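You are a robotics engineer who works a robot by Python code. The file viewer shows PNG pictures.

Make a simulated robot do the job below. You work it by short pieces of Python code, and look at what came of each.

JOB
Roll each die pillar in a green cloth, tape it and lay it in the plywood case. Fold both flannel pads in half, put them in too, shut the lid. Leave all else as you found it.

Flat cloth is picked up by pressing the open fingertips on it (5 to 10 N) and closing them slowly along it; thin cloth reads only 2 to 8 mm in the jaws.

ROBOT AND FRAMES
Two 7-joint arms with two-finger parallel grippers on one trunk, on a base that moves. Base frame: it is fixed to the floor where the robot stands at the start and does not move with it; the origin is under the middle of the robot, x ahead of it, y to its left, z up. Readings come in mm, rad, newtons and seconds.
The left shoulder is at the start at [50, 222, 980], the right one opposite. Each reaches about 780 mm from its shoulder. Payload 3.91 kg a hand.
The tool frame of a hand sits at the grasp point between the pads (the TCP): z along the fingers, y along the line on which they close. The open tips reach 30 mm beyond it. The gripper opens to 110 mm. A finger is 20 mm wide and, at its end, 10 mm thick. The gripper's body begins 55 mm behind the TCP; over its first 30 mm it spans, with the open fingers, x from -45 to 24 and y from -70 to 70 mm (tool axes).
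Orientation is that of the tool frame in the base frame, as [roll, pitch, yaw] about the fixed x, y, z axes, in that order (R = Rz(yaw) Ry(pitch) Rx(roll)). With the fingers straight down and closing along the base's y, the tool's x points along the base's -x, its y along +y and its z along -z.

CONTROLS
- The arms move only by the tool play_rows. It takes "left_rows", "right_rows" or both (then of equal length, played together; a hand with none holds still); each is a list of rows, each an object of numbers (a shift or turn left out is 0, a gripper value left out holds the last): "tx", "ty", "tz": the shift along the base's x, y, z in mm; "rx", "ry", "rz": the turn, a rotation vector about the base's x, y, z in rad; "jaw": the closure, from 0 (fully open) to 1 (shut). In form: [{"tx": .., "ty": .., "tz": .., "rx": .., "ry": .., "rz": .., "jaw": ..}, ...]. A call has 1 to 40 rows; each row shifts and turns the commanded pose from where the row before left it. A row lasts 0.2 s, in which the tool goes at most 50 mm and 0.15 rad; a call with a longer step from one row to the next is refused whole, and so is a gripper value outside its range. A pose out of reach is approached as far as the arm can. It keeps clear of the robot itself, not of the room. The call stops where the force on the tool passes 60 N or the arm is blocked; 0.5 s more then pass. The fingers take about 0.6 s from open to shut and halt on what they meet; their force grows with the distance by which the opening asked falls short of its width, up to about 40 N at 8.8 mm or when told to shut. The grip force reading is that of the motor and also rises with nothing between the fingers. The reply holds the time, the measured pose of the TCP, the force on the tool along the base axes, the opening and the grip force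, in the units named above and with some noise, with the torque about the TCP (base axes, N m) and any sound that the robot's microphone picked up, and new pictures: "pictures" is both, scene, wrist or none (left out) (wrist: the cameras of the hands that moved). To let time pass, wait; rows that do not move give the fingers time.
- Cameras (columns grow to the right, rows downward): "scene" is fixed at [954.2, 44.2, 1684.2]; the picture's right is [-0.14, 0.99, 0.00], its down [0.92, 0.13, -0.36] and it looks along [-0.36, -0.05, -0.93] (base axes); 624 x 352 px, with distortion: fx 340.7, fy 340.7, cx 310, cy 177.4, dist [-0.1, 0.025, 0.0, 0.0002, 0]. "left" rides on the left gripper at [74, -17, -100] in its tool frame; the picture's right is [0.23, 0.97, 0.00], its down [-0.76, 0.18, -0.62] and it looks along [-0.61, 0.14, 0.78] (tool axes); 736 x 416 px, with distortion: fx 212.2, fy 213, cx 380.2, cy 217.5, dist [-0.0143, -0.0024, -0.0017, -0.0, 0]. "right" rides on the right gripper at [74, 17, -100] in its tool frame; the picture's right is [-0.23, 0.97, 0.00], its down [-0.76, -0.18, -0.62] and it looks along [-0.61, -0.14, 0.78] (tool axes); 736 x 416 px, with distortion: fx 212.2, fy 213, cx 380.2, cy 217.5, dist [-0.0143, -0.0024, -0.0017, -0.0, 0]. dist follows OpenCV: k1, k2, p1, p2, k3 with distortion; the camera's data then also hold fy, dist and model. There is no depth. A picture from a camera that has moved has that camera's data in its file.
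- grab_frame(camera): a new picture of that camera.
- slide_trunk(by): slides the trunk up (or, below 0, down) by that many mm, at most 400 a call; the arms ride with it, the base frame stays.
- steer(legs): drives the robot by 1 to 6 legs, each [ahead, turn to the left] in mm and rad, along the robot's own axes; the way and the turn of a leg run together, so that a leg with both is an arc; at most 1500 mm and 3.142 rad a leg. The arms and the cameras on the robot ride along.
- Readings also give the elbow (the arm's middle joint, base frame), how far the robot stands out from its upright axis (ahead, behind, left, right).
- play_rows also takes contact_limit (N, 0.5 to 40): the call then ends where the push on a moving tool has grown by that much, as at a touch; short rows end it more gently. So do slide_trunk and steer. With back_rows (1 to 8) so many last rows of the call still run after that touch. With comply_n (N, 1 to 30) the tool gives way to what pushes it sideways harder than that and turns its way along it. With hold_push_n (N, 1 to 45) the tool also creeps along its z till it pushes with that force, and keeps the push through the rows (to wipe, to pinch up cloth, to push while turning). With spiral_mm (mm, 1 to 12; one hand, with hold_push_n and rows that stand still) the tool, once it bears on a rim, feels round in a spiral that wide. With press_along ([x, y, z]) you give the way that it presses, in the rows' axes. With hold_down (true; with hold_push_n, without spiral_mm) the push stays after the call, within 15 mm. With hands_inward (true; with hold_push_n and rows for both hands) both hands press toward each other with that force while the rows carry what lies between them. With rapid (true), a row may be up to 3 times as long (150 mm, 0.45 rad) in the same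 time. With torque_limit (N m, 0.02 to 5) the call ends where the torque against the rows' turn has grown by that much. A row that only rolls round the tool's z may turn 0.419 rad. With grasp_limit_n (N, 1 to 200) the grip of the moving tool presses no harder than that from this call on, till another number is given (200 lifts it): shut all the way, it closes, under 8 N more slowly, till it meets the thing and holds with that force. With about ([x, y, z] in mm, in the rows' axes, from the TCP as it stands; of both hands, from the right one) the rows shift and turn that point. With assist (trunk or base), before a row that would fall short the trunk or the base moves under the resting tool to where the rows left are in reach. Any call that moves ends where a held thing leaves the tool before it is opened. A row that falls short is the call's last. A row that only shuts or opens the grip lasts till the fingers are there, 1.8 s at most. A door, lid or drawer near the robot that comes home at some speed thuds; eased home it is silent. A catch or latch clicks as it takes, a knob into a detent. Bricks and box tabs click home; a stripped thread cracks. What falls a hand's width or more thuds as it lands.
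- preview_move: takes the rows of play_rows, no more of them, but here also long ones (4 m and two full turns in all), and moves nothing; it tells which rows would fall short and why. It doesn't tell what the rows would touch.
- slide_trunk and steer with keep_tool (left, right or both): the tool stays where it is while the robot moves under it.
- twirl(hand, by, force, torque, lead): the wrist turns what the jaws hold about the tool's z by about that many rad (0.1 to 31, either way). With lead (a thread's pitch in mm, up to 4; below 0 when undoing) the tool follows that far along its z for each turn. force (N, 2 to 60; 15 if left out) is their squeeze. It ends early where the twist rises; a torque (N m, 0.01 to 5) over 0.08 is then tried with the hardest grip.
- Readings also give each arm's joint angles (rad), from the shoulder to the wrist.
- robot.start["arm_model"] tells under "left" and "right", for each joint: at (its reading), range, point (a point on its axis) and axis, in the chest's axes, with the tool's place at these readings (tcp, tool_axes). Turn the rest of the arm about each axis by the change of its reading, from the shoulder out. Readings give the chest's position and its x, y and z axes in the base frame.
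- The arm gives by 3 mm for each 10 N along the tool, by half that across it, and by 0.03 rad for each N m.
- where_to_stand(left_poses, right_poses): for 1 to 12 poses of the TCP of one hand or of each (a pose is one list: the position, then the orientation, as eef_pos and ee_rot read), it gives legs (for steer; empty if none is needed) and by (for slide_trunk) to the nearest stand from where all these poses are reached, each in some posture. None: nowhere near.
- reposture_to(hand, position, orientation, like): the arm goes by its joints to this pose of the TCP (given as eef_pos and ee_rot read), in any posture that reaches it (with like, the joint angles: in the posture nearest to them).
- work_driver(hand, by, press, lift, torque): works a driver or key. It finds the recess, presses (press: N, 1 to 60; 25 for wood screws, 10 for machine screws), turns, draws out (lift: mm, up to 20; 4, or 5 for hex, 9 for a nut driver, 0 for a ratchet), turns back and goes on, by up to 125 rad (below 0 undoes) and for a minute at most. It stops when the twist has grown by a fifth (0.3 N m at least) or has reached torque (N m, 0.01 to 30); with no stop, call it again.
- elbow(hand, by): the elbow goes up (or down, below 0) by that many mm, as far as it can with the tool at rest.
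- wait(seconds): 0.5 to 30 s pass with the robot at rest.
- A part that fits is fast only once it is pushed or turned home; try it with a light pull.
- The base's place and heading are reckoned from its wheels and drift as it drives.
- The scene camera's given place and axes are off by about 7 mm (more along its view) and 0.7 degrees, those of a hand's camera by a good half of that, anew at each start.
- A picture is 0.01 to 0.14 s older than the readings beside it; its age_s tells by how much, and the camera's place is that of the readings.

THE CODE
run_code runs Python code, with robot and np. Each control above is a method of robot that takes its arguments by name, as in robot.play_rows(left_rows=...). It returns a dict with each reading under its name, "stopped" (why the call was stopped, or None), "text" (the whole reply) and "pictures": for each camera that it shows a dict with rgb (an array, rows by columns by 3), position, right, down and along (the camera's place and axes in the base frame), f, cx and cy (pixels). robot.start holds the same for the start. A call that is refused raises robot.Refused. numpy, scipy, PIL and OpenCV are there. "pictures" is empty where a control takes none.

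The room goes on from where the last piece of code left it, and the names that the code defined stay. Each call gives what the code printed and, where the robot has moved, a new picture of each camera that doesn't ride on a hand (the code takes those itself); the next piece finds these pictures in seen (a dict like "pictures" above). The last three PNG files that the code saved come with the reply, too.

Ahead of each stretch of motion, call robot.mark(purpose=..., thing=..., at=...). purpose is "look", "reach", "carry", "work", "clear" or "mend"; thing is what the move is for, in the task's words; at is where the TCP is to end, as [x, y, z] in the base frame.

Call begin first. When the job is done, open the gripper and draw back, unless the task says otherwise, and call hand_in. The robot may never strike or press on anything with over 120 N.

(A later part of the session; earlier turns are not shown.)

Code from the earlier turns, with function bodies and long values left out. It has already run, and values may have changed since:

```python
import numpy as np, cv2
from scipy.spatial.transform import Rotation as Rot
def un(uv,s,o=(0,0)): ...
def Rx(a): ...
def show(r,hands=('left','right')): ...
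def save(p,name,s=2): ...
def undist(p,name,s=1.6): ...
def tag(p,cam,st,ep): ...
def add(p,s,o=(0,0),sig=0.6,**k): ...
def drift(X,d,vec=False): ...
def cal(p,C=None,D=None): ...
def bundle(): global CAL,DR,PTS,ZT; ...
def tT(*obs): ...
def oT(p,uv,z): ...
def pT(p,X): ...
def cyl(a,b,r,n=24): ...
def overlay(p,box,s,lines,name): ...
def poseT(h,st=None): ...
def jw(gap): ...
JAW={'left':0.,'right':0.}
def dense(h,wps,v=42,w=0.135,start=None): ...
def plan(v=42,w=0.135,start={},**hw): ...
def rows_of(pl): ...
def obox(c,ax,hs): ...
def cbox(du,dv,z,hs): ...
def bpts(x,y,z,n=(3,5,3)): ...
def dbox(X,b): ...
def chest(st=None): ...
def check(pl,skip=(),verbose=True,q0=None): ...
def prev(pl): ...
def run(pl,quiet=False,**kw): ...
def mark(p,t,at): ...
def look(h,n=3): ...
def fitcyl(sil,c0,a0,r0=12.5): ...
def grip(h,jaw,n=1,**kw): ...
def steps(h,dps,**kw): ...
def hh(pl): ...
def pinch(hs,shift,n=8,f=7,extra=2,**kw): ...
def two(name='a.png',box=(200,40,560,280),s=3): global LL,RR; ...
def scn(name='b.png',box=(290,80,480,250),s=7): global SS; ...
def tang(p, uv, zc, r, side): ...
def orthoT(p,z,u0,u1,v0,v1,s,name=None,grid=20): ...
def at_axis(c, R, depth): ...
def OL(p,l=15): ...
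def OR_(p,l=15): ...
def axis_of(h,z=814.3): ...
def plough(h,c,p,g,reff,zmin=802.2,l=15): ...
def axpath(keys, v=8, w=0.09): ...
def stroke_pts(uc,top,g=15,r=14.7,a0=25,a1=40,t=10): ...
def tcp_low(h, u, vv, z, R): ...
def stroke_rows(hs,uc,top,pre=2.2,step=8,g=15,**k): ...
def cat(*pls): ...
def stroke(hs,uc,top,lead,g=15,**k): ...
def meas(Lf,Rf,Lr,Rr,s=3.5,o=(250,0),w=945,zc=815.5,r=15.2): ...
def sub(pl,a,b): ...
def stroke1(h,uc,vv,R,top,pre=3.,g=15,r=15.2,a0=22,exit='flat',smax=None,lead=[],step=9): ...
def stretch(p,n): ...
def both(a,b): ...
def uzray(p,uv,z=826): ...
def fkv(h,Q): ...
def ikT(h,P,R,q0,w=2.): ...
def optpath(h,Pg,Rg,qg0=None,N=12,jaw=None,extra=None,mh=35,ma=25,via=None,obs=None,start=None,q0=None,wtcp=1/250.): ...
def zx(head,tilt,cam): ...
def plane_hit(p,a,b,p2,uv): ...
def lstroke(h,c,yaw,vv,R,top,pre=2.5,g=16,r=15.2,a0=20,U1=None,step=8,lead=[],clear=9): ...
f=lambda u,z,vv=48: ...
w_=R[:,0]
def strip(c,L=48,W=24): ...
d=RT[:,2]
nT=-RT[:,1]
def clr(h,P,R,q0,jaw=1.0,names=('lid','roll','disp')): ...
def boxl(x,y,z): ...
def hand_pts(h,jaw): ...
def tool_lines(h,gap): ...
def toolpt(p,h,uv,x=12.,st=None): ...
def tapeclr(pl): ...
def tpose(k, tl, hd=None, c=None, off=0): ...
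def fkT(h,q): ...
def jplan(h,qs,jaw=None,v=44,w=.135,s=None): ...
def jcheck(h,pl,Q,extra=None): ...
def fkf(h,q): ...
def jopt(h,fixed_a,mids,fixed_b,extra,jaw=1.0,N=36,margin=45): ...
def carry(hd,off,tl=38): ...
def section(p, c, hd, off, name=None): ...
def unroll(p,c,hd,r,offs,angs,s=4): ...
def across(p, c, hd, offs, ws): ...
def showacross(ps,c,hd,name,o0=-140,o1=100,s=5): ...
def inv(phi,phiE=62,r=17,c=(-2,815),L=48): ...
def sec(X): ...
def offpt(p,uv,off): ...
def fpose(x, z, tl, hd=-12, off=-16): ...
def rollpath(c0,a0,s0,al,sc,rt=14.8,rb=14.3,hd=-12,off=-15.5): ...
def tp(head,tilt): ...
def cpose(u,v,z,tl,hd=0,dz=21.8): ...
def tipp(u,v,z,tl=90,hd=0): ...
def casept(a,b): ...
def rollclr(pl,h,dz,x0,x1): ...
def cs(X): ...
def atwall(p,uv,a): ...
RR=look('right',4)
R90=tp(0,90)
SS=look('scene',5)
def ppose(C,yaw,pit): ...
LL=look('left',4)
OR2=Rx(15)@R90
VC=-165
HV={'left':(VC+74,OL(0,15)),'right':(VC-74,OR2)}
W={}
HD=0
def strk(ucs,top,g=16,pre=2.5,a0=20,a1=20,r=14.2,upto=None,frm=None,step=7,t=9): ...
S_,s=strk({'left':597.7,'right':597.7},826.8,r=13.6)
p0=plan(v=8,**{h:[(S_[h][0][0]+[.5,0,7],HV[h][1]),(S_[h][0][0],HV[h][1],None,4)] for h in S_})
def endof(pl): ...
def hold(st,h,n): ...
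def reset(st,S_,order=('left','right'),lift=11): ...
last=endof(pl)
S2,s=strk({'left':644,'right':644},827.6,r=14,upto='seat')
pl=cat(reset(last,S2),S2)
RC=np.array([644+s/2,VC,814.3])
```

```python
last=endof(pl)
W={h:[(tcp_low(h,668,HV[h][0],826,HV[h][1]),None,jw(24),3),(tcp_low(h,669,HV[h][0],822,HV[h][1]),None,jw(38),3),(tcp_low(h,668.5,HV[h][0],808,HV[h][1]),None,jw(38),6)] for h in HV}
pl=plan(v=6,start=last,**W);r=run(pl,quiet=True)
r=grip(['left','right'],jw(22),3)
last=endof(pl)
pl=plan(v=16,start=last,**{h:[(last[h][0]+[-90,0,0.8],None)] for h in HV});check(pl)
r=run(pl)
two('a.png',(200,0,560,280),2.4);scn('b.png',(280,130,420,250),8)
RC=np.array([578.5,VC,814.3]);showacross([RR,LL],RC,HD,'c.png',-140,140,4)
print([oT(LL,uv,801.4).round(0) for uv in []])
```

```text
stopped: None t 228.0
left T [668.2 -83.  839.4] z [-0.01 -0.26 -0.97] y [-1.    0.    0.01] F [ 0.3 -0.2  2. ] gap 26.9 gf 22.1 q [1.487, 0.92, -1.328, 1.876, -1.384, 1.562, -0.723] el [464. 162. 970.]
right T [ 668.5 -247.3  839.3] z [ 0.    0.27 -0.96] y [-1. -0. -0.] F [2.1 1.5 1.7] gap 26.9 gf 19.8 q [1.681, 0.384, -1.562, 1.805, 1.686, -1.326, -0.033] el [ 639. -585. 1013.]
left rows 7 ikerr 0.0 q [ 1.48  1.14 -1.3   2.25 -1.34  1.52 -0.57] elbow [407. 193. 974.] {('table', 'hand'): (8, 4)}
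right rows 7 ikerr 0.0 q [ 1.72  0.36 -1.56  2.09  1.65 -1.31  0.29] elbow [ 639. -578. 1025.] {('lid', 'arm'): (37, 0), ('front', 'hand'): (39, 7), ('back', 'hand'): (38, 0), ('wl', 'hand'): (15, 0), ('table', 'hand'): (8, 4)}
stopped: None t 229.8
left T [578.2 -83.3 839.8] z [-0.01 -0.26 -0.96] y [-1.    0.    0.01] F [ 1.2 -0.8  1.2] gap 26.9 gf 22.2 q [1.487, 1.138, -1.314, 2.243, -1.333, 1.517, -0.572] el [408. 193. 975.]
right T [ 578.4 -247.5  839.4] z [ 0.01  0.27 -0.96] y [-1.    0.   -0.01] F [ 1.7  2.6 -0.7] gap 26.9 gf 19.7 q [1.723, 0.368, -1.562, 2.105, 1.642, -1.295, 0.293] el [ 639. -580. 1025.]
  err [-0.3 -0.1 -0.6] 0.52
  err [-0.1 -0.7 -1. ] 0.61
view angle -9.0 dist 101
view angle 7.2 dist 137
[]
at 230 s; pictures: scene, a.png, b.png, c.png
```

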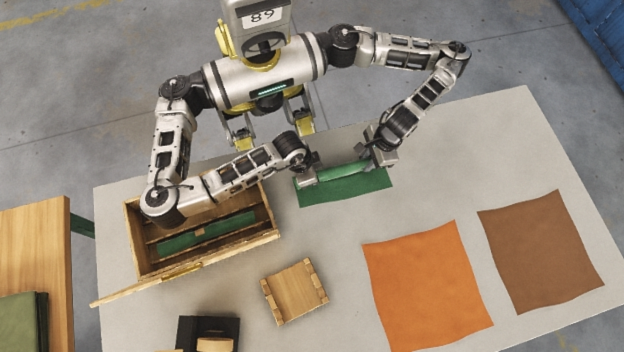

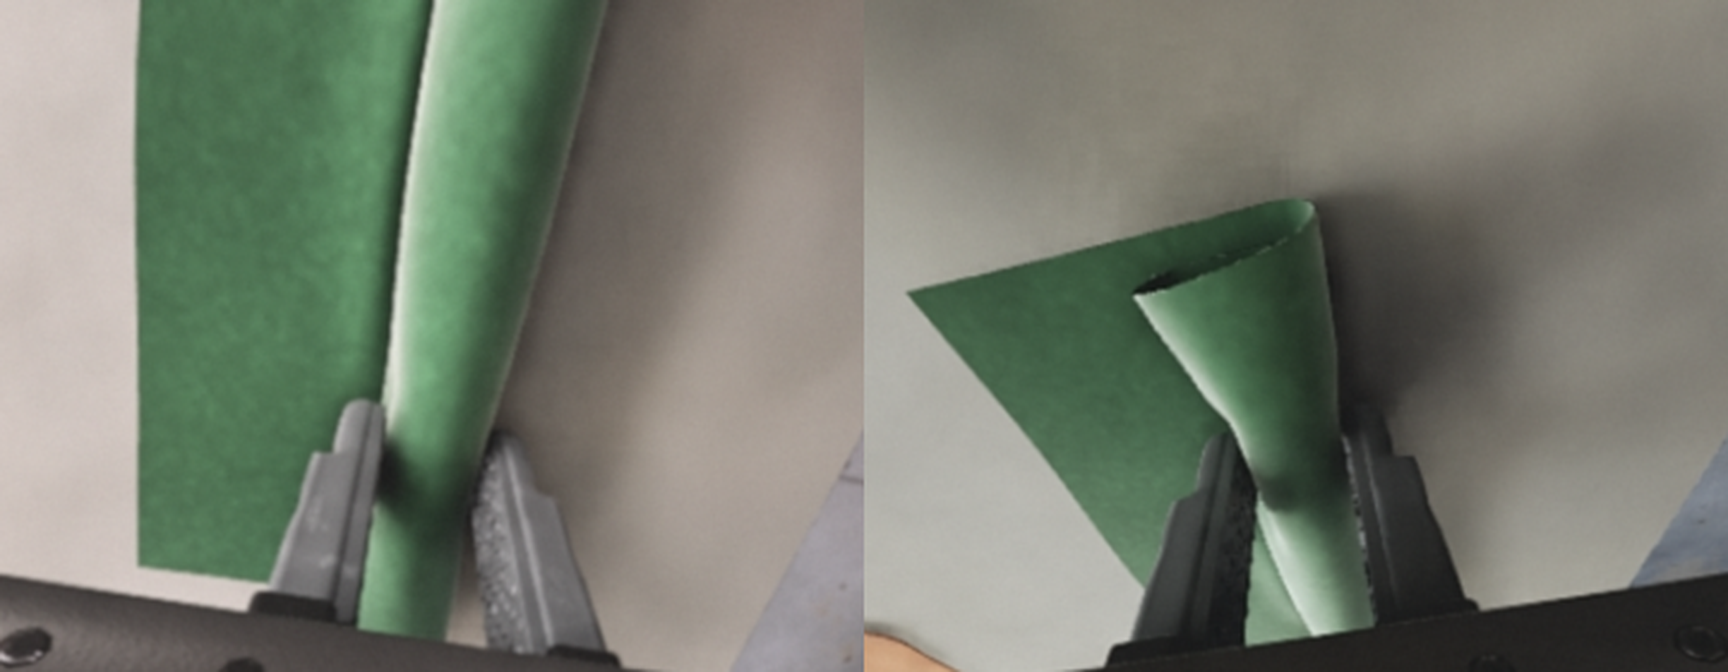

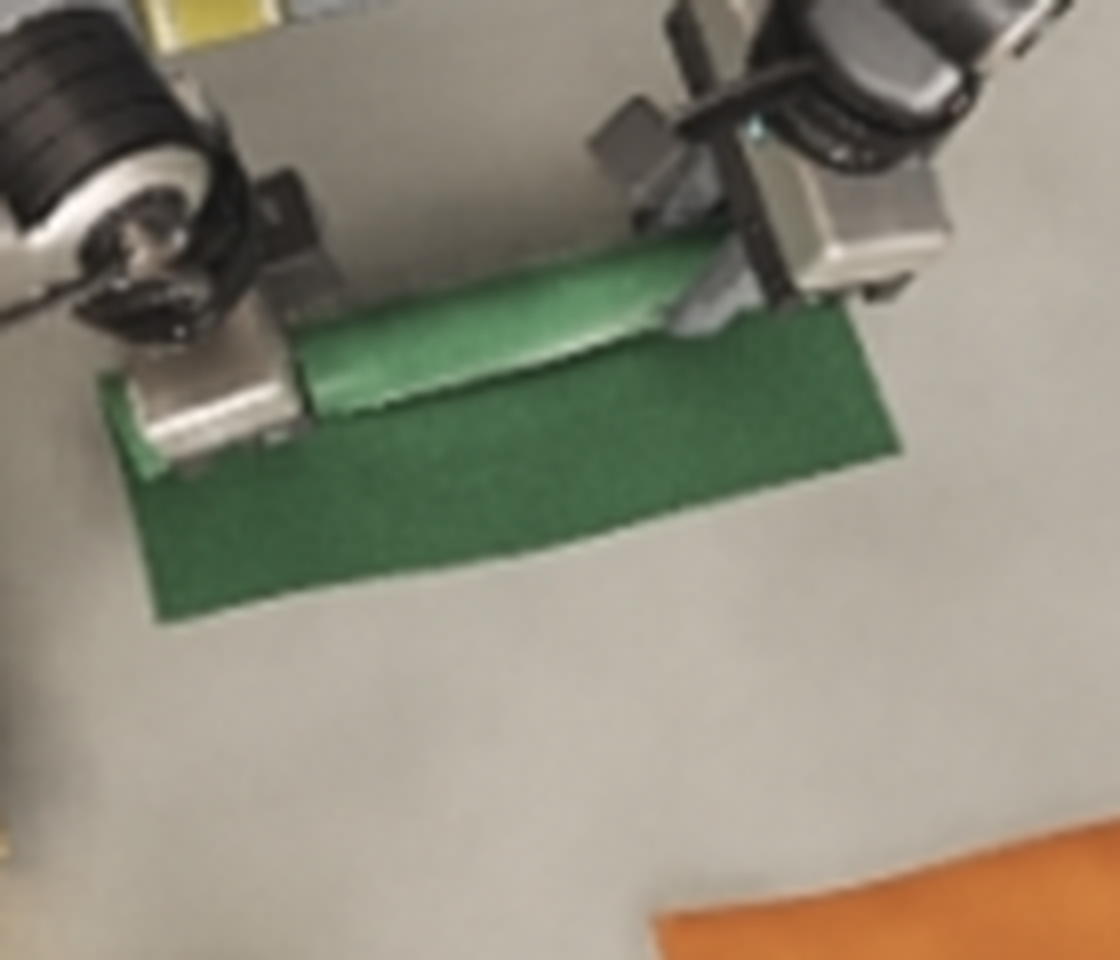

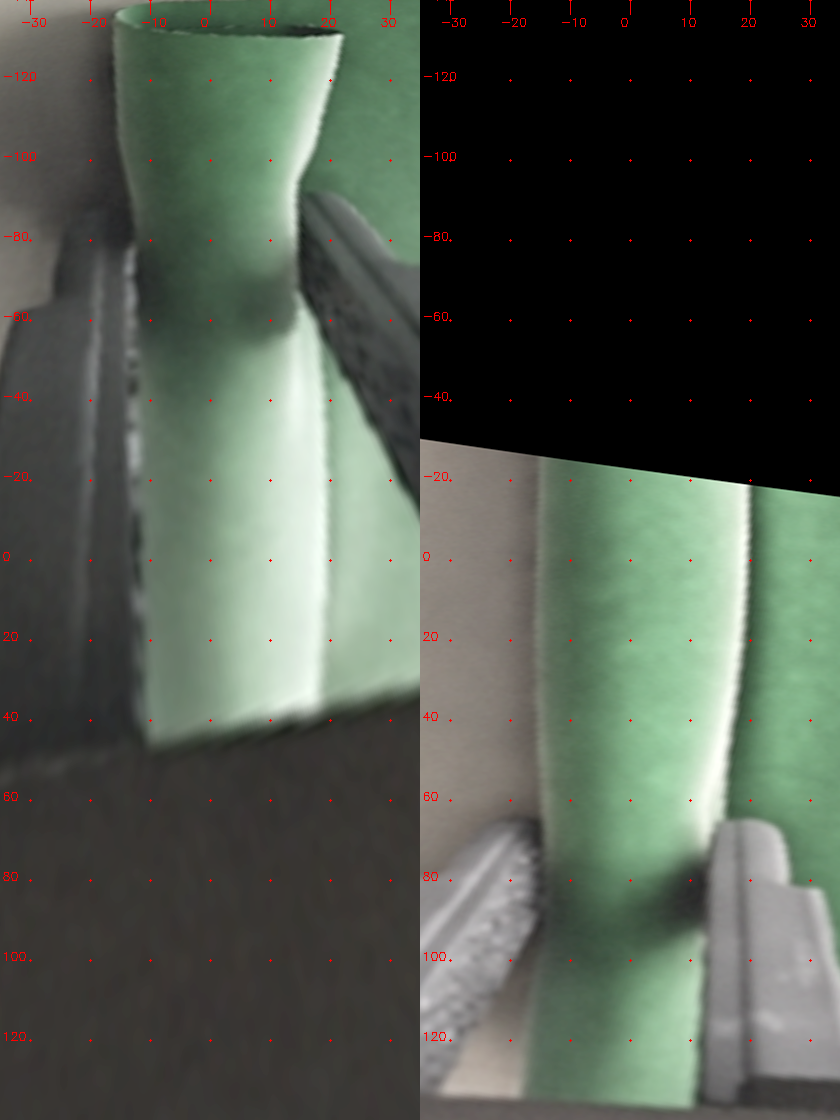

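```python
print('far edge',oT(LL,un((138,566),2.4,(200,0)),801.4).round(1),oT(LL,un((136,20),2.4,(200,0)),801.4).round(1),oT(RR,un((908-864,292),2.4,(200,0)),801.4).round(1))
last=endof(pl)
S3,s=strk({'left':578.3,'right':578.3},828,r=14.4,a0=24,a1=30,step=8);print(s)
parts=[];st=dict(last);Jn={h:JAW[h] for h in HV}
for h in ('left','right'):
    o='right' if h=='left' else 'left';A=st[h][0];E=S3[h][0][0]
    P=np.array([A,A+[0,0,1],A+[0,0,12],A+[-2,0,28],[E[0]+5,E[1],E[2]+13],[E[0],E[1],E[2]+9],[E[0],E[1],E[2]+3.5],E])
    J=np.array([Jn[h],jw(36),jw(37),jw(37),jw(20),jw(16),jw(16),jw(16)])
    parts.append({h:(P,np.array([st[h][1]]*8),J),o:(np.array([st[o][0]]*8),np.array([st[o][1]]*8),np.full(8,Jn[o]))});st[h]=(E,st[h][1]);Jn[h]=jw(16)
pl=cat(*[{k:p[k] for k in ('left','right')} for p in parts],S3);check(pl)
r=run(pl)
two('a.png',(200,0,560,280),2.4);scn('b.png',(280,130,420,250),8)
RC=np.array([578.3+s,VC,814.6]);showacross([RR,LL],RC,HD,'c.png',-140,140,4);print(RC)
```

```text
far edge [660.6 -31.4 801.4] [ 661.3 -169.1  801.4] [ 654.1 -301.5  801.4]
48.5357722057366
left rows 26 ikerr 0.0 q [ 1.53  0.96 -1.32  1.95 -1.35  1.58 -0.68] elbow [455. 169. 978.] {('table', 'hand'): (8, 0)}
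right rows 26 ikerr 0.0 q [ 1.72  0.38 -1.54  1.85  1.72 -1.35  0.02] elbow [ 638. -584. 1024.] {('front', 'hand'): (38, 14), ('wl', 'hand'): (25, 7), ('table', 'hand'): (8, 0)}
stopped: None t 235.4
left T [651.9 -83.2 857.9] z [-0.01 -0.26 -0.96] y [-1.    0.    0.01] F [-0.1  0.1  8.8] gap 16.1 gf 0.1 q [1.503, 0.951, -1.288, 1.934, -1.347, 1.597, -0.682] el [456. 167. 975.]
right T [ 651.3 -247.6  858.9] z [-0.    0.26 -0.96] y [-1. -0.  0.] F [1.9 0.7 9.2] gap 15.7 gf 0.1 q [1.712, 0.384, -1.529, 1.85, 1.721, -1.36, 0.019] el [ 638. -585. 1023.]
  err [0.8 0.  2.8] 0.47
  err [ 0.2 -0.8  3.8] 0.33
view angle 4.6 dist 119
view angle 15.3 dist 160
[ 626.84 -165.    814.6 ]
at 235 s; pictures: scene, a.png, b.png, c.png
```

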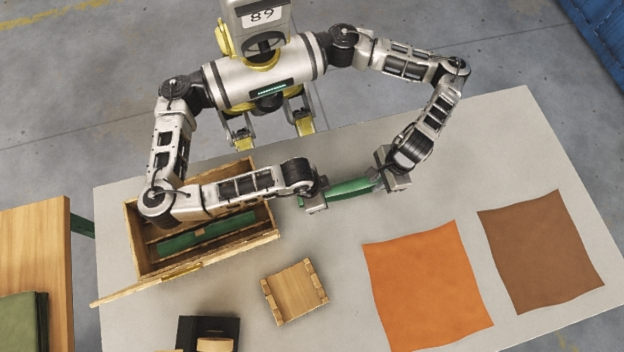

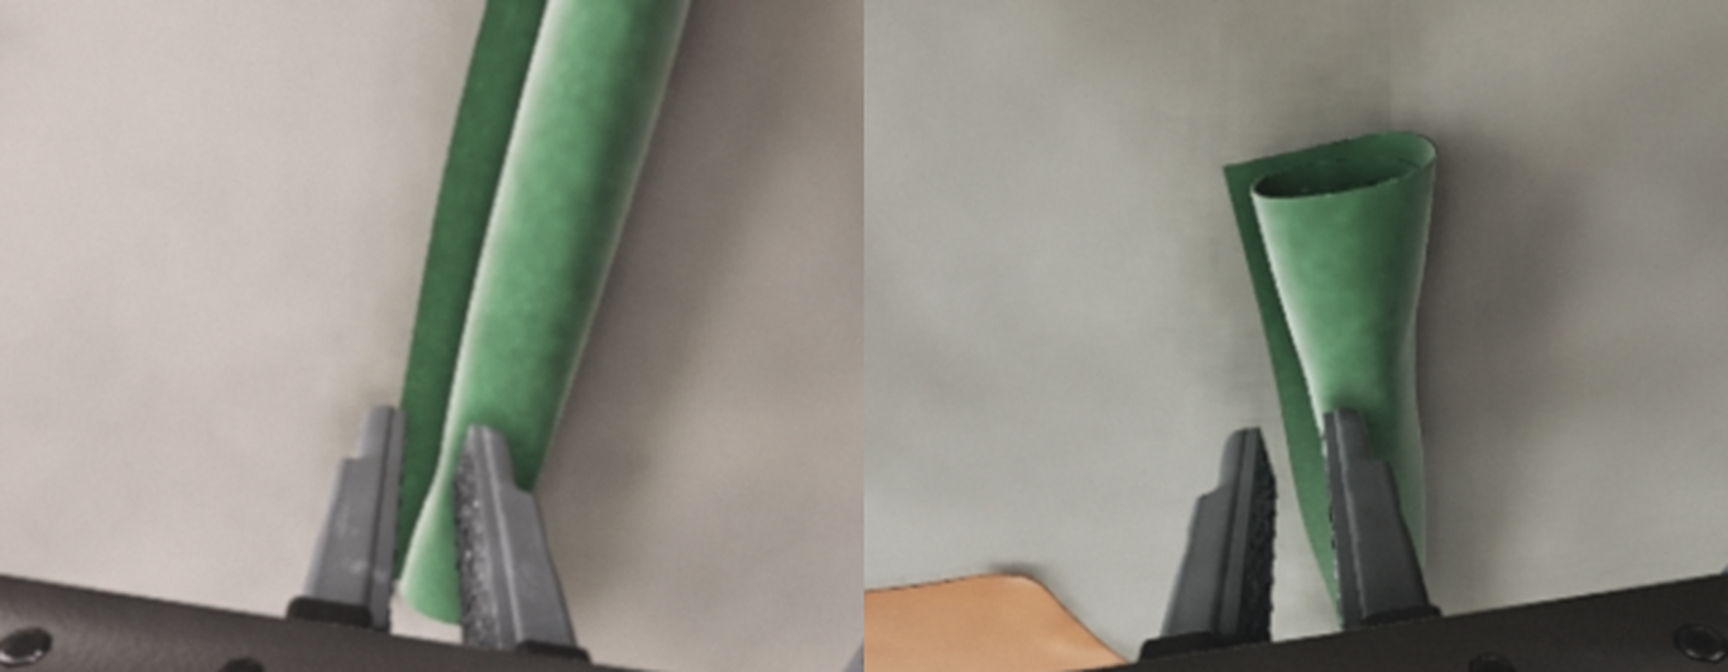

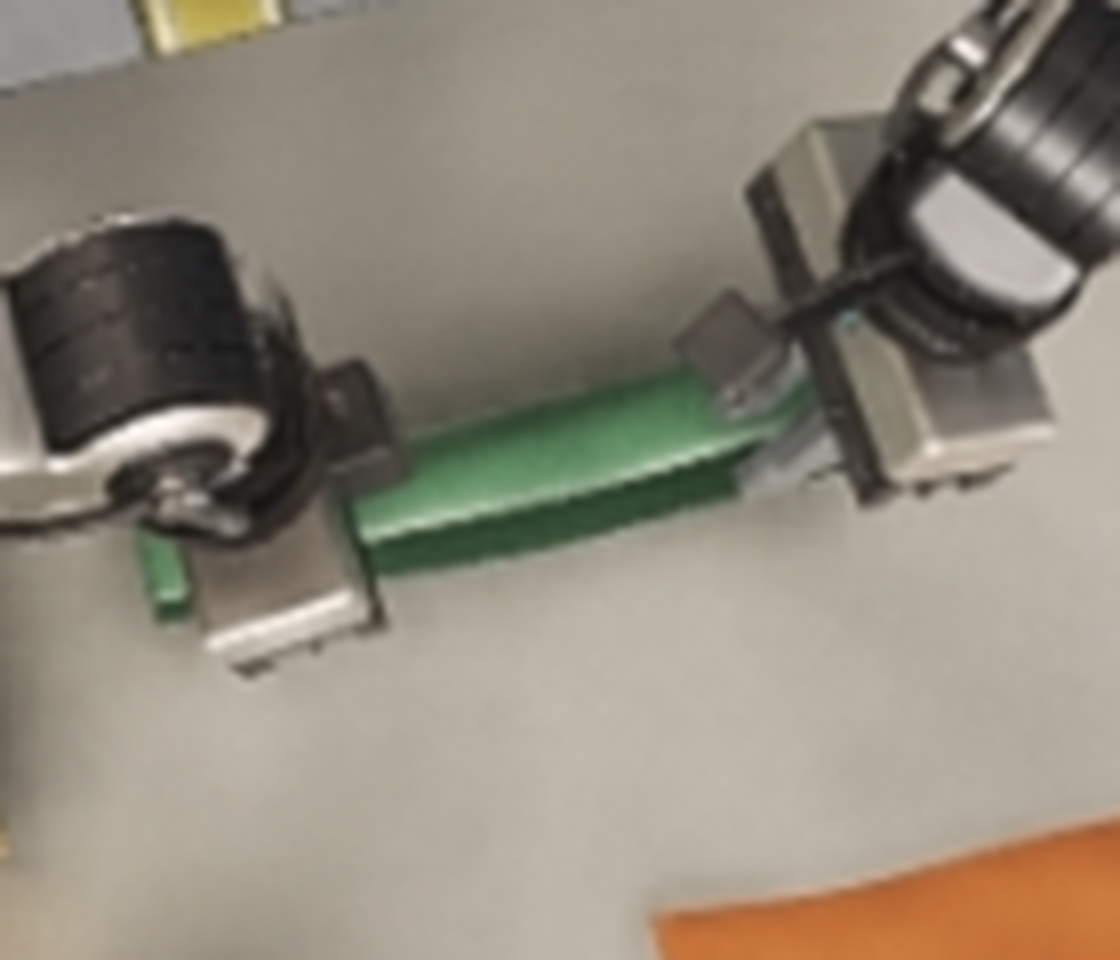

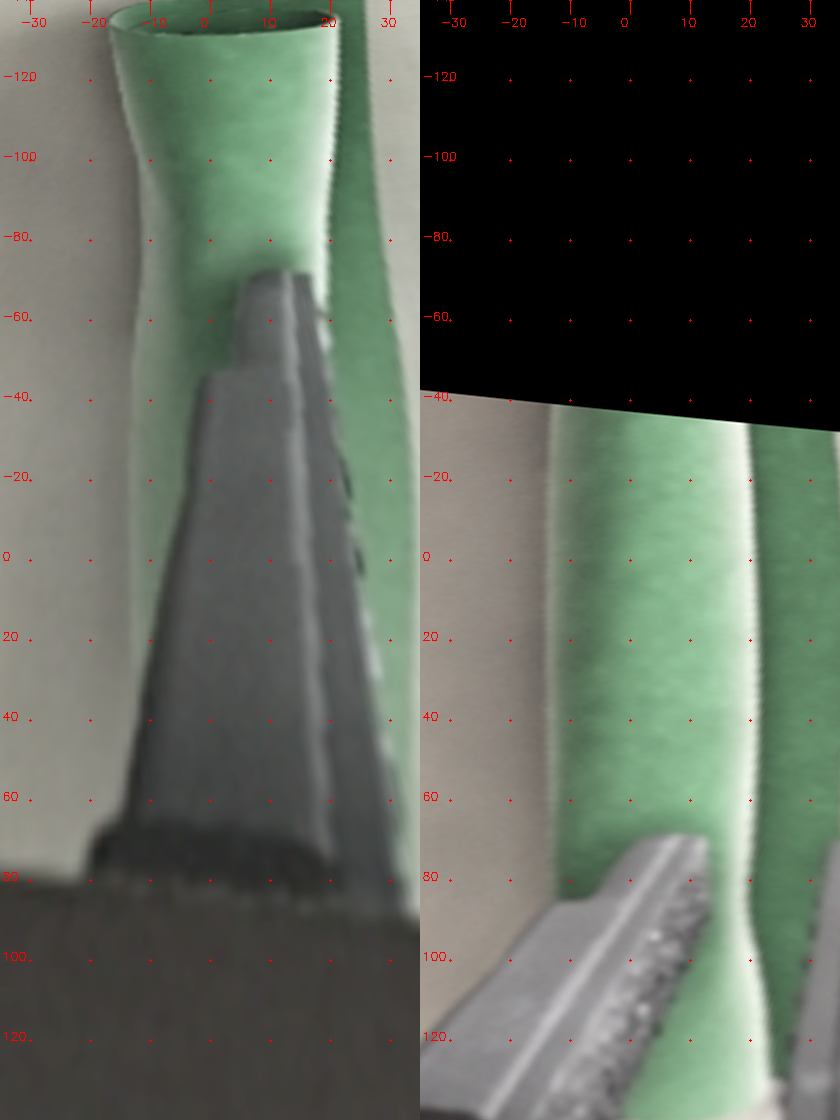

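```python
last=endof(pl)
S4,s=strk({'left':629.3,'right':629.5},828.8,r=14.5,a0=22,a1=20,step=8);print(s)
pl=cat(reset(last,S4,lift=12),S4)
r=run(pl)
two('a.png',(200,0,560,280),2.4);scn('b.png',(280,130,420,250),8)
RC=np.array([629.4+s,VC,814.6]);showacross([RR,LL],RC,HD,'c.png',-140,140,4);print(RC)
```

```text
45.57752727155066
stopped: None t 240.3
left T [697.3 -82.6 858.1] z [-0.01 -0.26 -0.96] y [-1.    0.    0.01] F [ 1.1 -0.8  3.4] gap 16.1 gf 0.1 q [1.545, 0.845, -1.34, 1.731, -1.358, 1.6, -0.778] el [483. 149. 980.]
right T [ 697.2 -246.8  858.9] z [-0.    0.26 -0.96] y [-1. -0.  0.] F [ 0.4 -0.9  4.5] gap 15.7 gf 0.0 q [1.695, 0.361, -1.524, 1.674, 1.733, -1.388, -0.136] el [ 640. -578. 1017.]
  err [0.5 0.6 1.1] 0.56
  err [ 0.2 -0.   1.9] 0.18
view angle 3.6 dist 120
view angle 14.4 dist 159
[ 674.98 -165.    814.6 ]
at 240 s; pictures: scene, a.png, b.png, c.png
```

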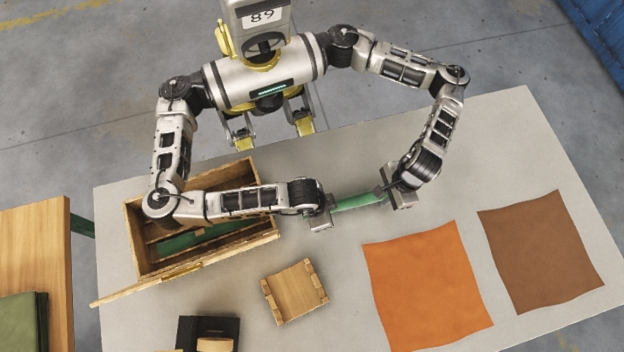

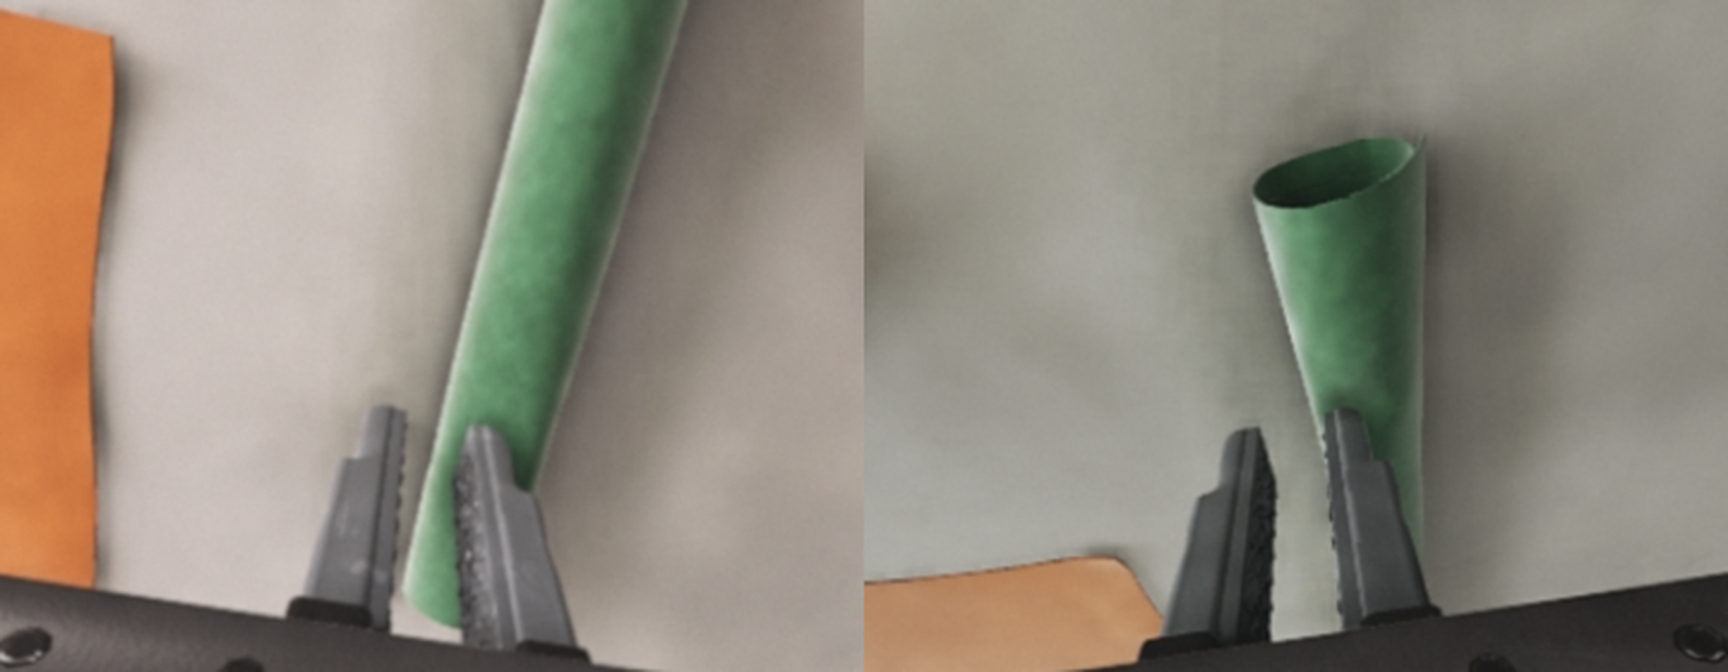

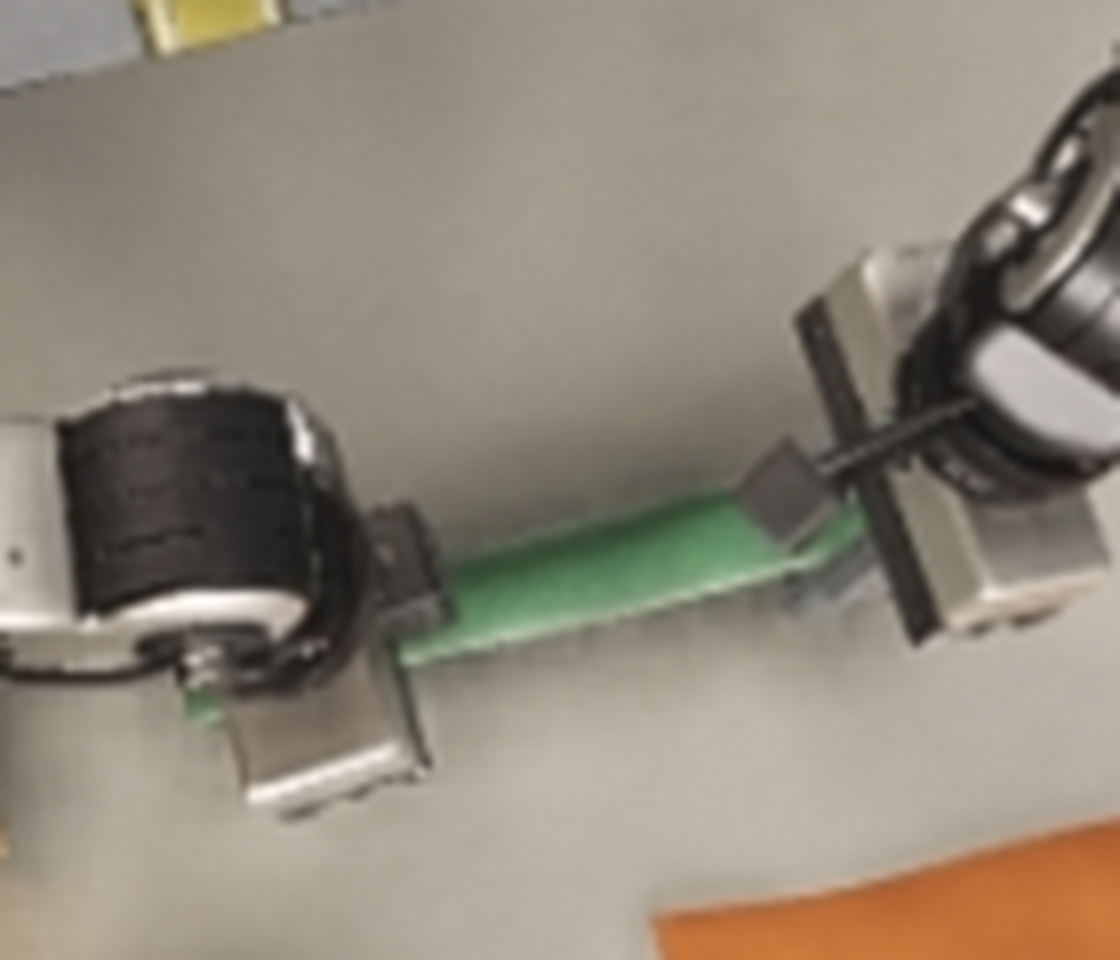

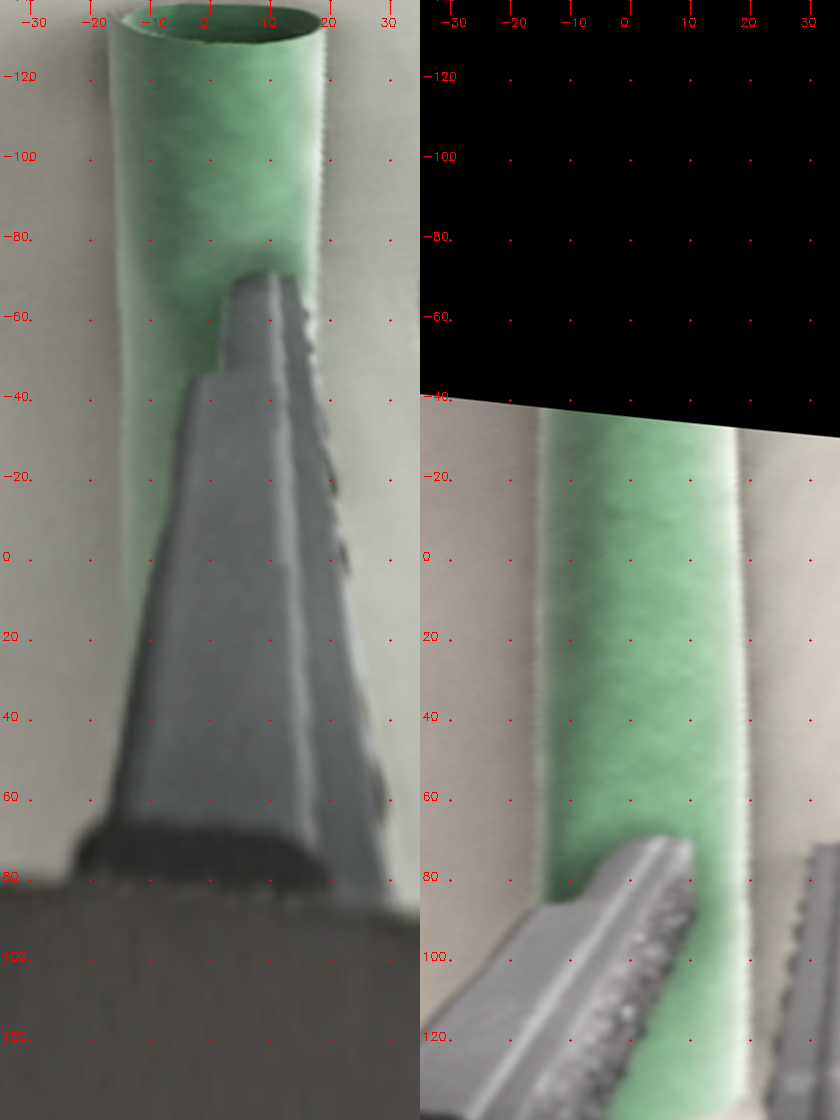

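```python
last=endof(pl)
HV['left']=(VC+54,OL(0,30))
S5,s=strk({'left':676.5,'right':676.2},827.9,r=14.5,a0=20,upto='seat',step=7);print(s/2)
rs_=reset(last,S5,lift=13)
Pl,Rl,Jl=rs_['left'];leans=[15,15,22.5,30,30,30]+[30]*5
E=S5['left'][0][0];tipE=E+30*OL(0,30)[:,2];tipA=last['left'][0]+30*OL(0,15)[:,2]
tips=[tipA,tipA+[-1,0,12],(tipA+tipE)/2+[0,0,15],tipE+[0,0,11],tipE+[0,0,3.5],tipE]+[tipE]*5
rs_['left']=(np.array([t-30*OL(0,l)[:,2] for t,l in zip(tips,leans)]),np.array([OL(0,l) for l in leans]),Jl)
pl=cat(rs_,S5);check(pl);hh(pl)
r=run(pl)
two('a.png',(200,0,560,280),2.4);scn('b.png',(280,130,420,250),8)
RC=np.array([676.4+s/2,VC,814.6]);showacross([RR,LL,SS],RC,HD,'c.png',-140,140,4);print(RC)
```

```text
22.53569089423615
left rows 17 ikerr 0.0 q [ 1.44  0.91 -1.28  1.72 -1.22  1.44 -0.88] elbow [466. 160. 962.] {('table', 'hand'): (22, 17)}
right rows 17 ikerr 0.0 q [ 1.69  0.36 -1.53  1.67  1.72 -1.38 -0.14] elbow [ 640. -578. 1016.] {('lid', 'hand'): (24, 17), ('lid', 'arm'): (18, 17), ('back', 'hand'): (23, 17), ('wl', 'hand'): (22, 17), ('table', 'hand'): (22, 17)}
hand-hand [ 79.  81.  91. 100.  99.  98.  97.  96.  96.  97.  98.  98.  98.  98.  98.  98.  98.  98.]
stopped: None t 244.1
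left T [698.4 -95.8 855.9] z [-0.01 -0.51 -0.86] y [-1.    0.    0.01] F [-2.1 -0.7  5.2] gap 16.4 gf 0.6 q [1.426, 0.904, -1.248, 1.714, -1.22, 1.456, -0.878] el [467. 160. 958.]
right T [ 698.3 -247.1  856.5] z [ 0.    0.26 -0.96] y [-1. -0. -0.] F [-0.4  1.2  4.3] gap 16.1 gf 0.6 q [1.691, 0.361, -1.529, 1.672, 1.728, -1.382, -0.14] el [ 640. -578. 1016.]
  err [-0.6  0.2  1.9] 0.44
  err [-0.5 -0.3  1.9] 0.16
view angle -7.6 dist 118
view angle 5.9 dist 160
view angle 13.3 dist 909
[ 698.94 -165.    814.6 ]
at 244 s; pictures: scene, a.png, b.png, c.png
```

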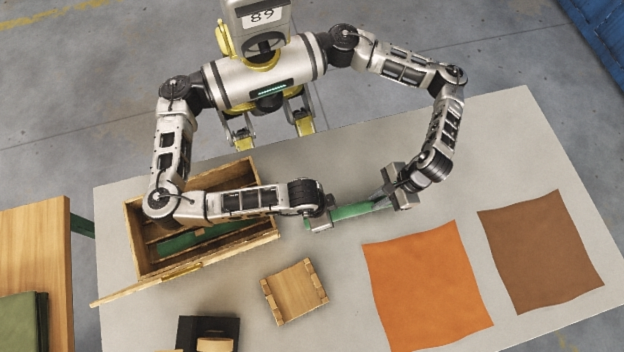

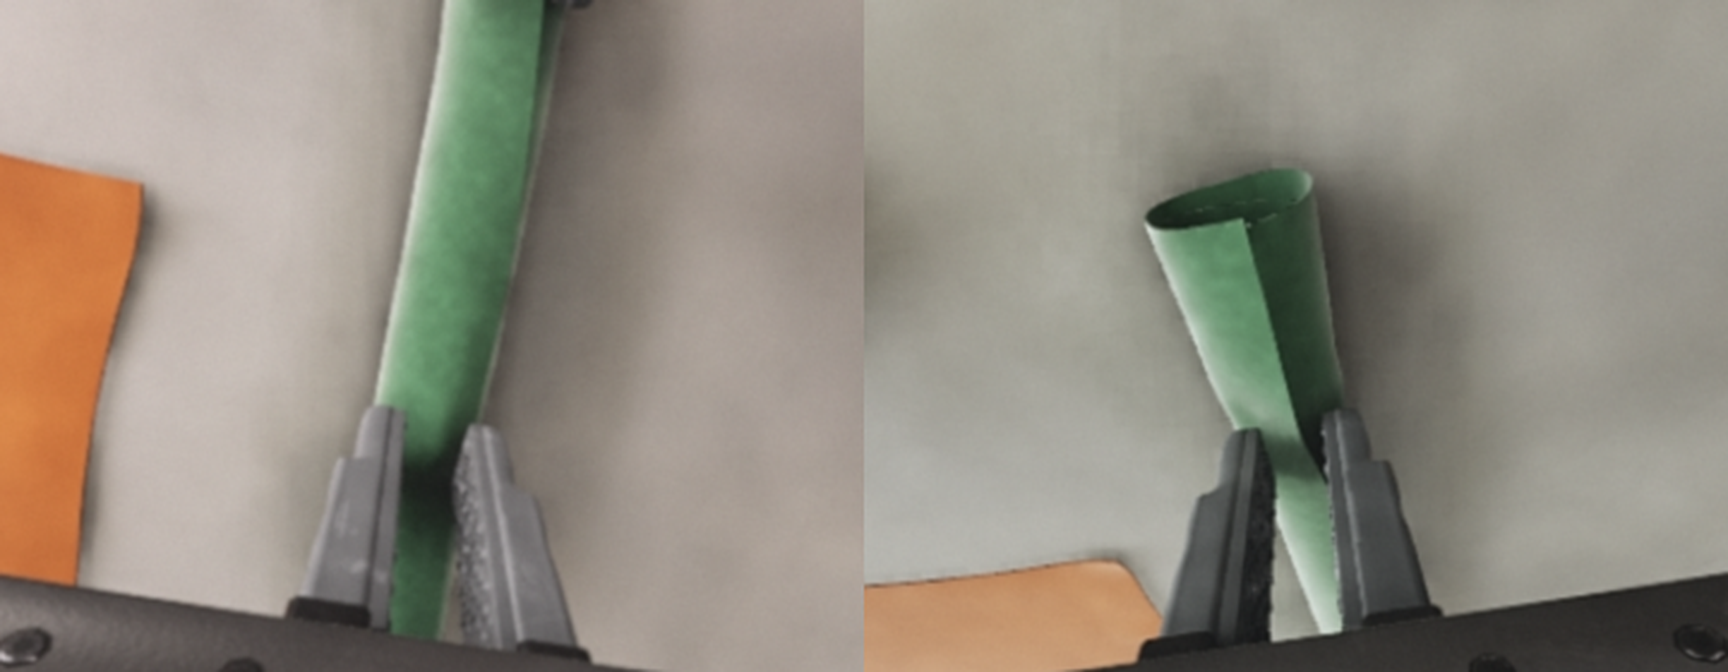

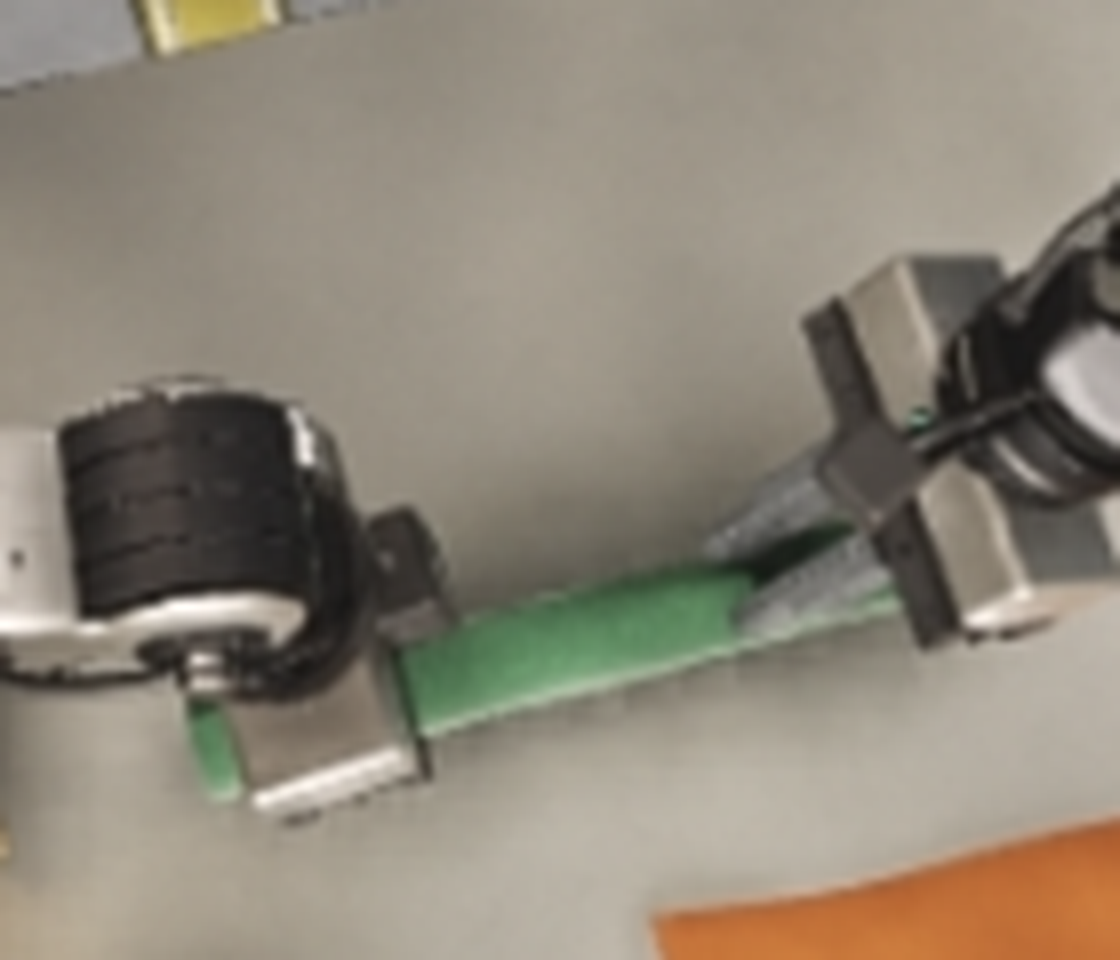

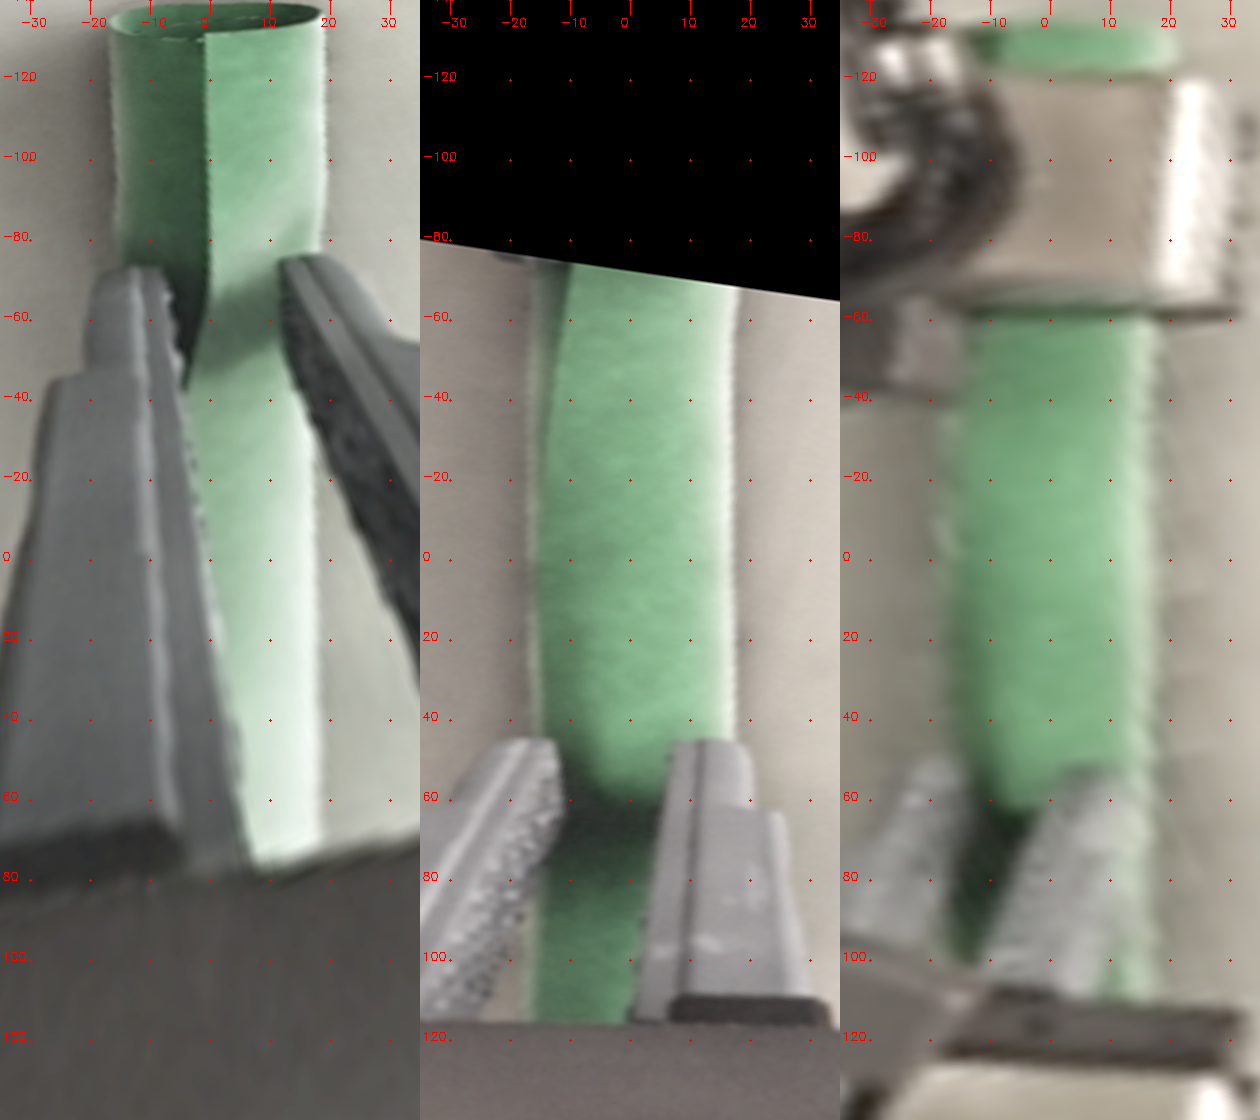

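```python
S2c=np.array([927.6,-686,923.5]);tip2=S2c+17*d
qg=[1.88,0.864,-1.957,0.51,-0.576,1.642,0.066]
for hd in (50,55,60,65):
  for tl in (42,48,54):
    R=tp(hd,tl)
    a=clr('right',tip2-30*R[:,2],R,qg);b=clr('right',tip2-54*R[:,2],R,qg);c=clr('right',tip2+8*d+40*nT-30*R[:,2],R,qg)
    print(hd,tl,'grasp',a[0]['lid'],a[1],a[2][3],'pre',b[0]['lid'],b[1],b[2][3],'peel',c[0]['lid'],c[0]['roll'],c[1],c[2][3])
```

```text
50 42 grasp (35, 32) 0.0 0.79 pre (27, 48) 0.0 0.79 peel (14, 1) (22, 184) 0.1 0.83
50 48 grasp (31, 19) 0.0 0.72 pre (28, 34) 0.0 0.72 peel (9, -12) (21, 183) 0.0 0.76
50 54 grasp (27, 4) 0.0 0.64 pre (27, 17) 0.0 0.63 peel (14, -26) (20, 183) 0.0 0.67
55 42 grasp (43, 33) 0.0 0.61 pre (35, 49) 0.0 0.6 peel (25, 4) (23, 186) 0.0 0.68
55 48 grasp (41, 19) 0.0 0.55 pre (35, 34) 0.0 0.53 peel (20, -10) (22, 186) 0.0 0.61
55 54 grasp (36, 3) 0.0 0.47 pre (35, 15) 0.0 0.42 peel (20, -27) (21, 184) 0.0 0.5
60 42 grasp (48, 24) 0.0 0.32 pre (44, 35) 0.2 0.19 peel (36, 1) (23, 188) 0.0 0.46
60 48 grasp (49, 7) 0.2 0.2 pre (41, 20) 2.1 0.14 peel (31, -15) (22, 185) 0.0 0.36
60 54 grasp (44, -8) 2.3 0.14 pre (42, 6) 4.6 0.14 peel (27, -36) (21, 179) 0.8 0.16
65 42 grasp (54, 15) 8.4 0.14 pre (53, 31) 11.5 0.14 peel (47, -12) (24, 182) 4.7 0.14
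65 48 grasp (54, 4) 9.2 0.14 pre (48, 20) 12.3 0.14 peel (42, -22) (23, 180) 6.5 0.14
65 54 grasp (53, -8) 10.3 0.14 pre (47, 6) 13.6 0.14 peel (37, -36) (22, 178) 8.8 0.14
at 244 s; pictures: none, as the robot has not moved
```

```python
def Rg2(psi,tl):
    R=tp(74,tl);return Rot.from_rotvec(R[:,1]*np.radians(psi)).as_matrix()@R
tip2=S2c+17*d-2*w_
for psi in (8,10,12,14):
  for tl in (42,46):
    R=Rg2(psi,tl);Rb=Rg2(psi,tl-7)
    a=clr('right',tip2-30*R[:,2],R,qg);b=clr('right',tip2-30*R[:,2]-24*d,R,qg);c=clr('right',tip2+10*d+38*nT-30*Rb[:,2],Rb,qg)
    print(psi,tl,R[:,2].round(2),'grasp',a[0]['lid'],a[1],a[2][3],'pre',b[0]['lid'],b[1],b[2][3],'peel',c[0]['lid'],c[0]['roll'],c[1],c[2][3])
```

```text
8 42 [ 0.34  0.67 -0.66] grasp (49, 17) 3.4 0.14 pre (49, 31) 8.2 0.14 peel (49, 4) (24, 185) 0.1 0.23
8 46 [ 0.32  0.62 -0.71] grasp (47, 9) 2.7 0.14 pre (46, 24) 7.5 0.14 peel (46, -1) (23, 185) 0.1 0.25
10 42 [ 0.37  0.66 -0.66] grasp (45, 26) 0.0 0.34 pre (45, 31) 2.7 0.14 peel (44, 15) (23, 189) 0.0 0.47
10 46 [ 0.36  0.61 -0.71] grasp (44, 21) 0.0 0.37 pre (42, 25) 2.0 0.15 peel (41, 9) (23, 188) 0.0 0.48
12 42 [ 0.4   0.64 -0.65] grasp (42, 34) 0.0 0.52 pre (40, 43) 0.0 0.37 peel (39, 19) (23, 188) 0.0 0.6
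12 46 [ 0.39  0.6  -0.7 ] grasp (40, 27) 0.0 0.53 pre (38, 36) 0.0 0.4 peel (36, 13) (22, 187) 0.0 0.61
14 42 [ 0.43  0.63 -0.65] grasp (38, 37) 0.0 0.63 pre (36, 49) 0.0 0.53 peel (34, 21) (23, 187) 0.0 0.7
14 46 [ 0.42  0.58 -0.7 ] grasp (37, 29) 0.0 0.65 pre (34, 41) 0.0 0.55 peel (31, 14) (22, 186) 0.0 0.71
at 244 s; pictures: none, as the robot has not moved
```

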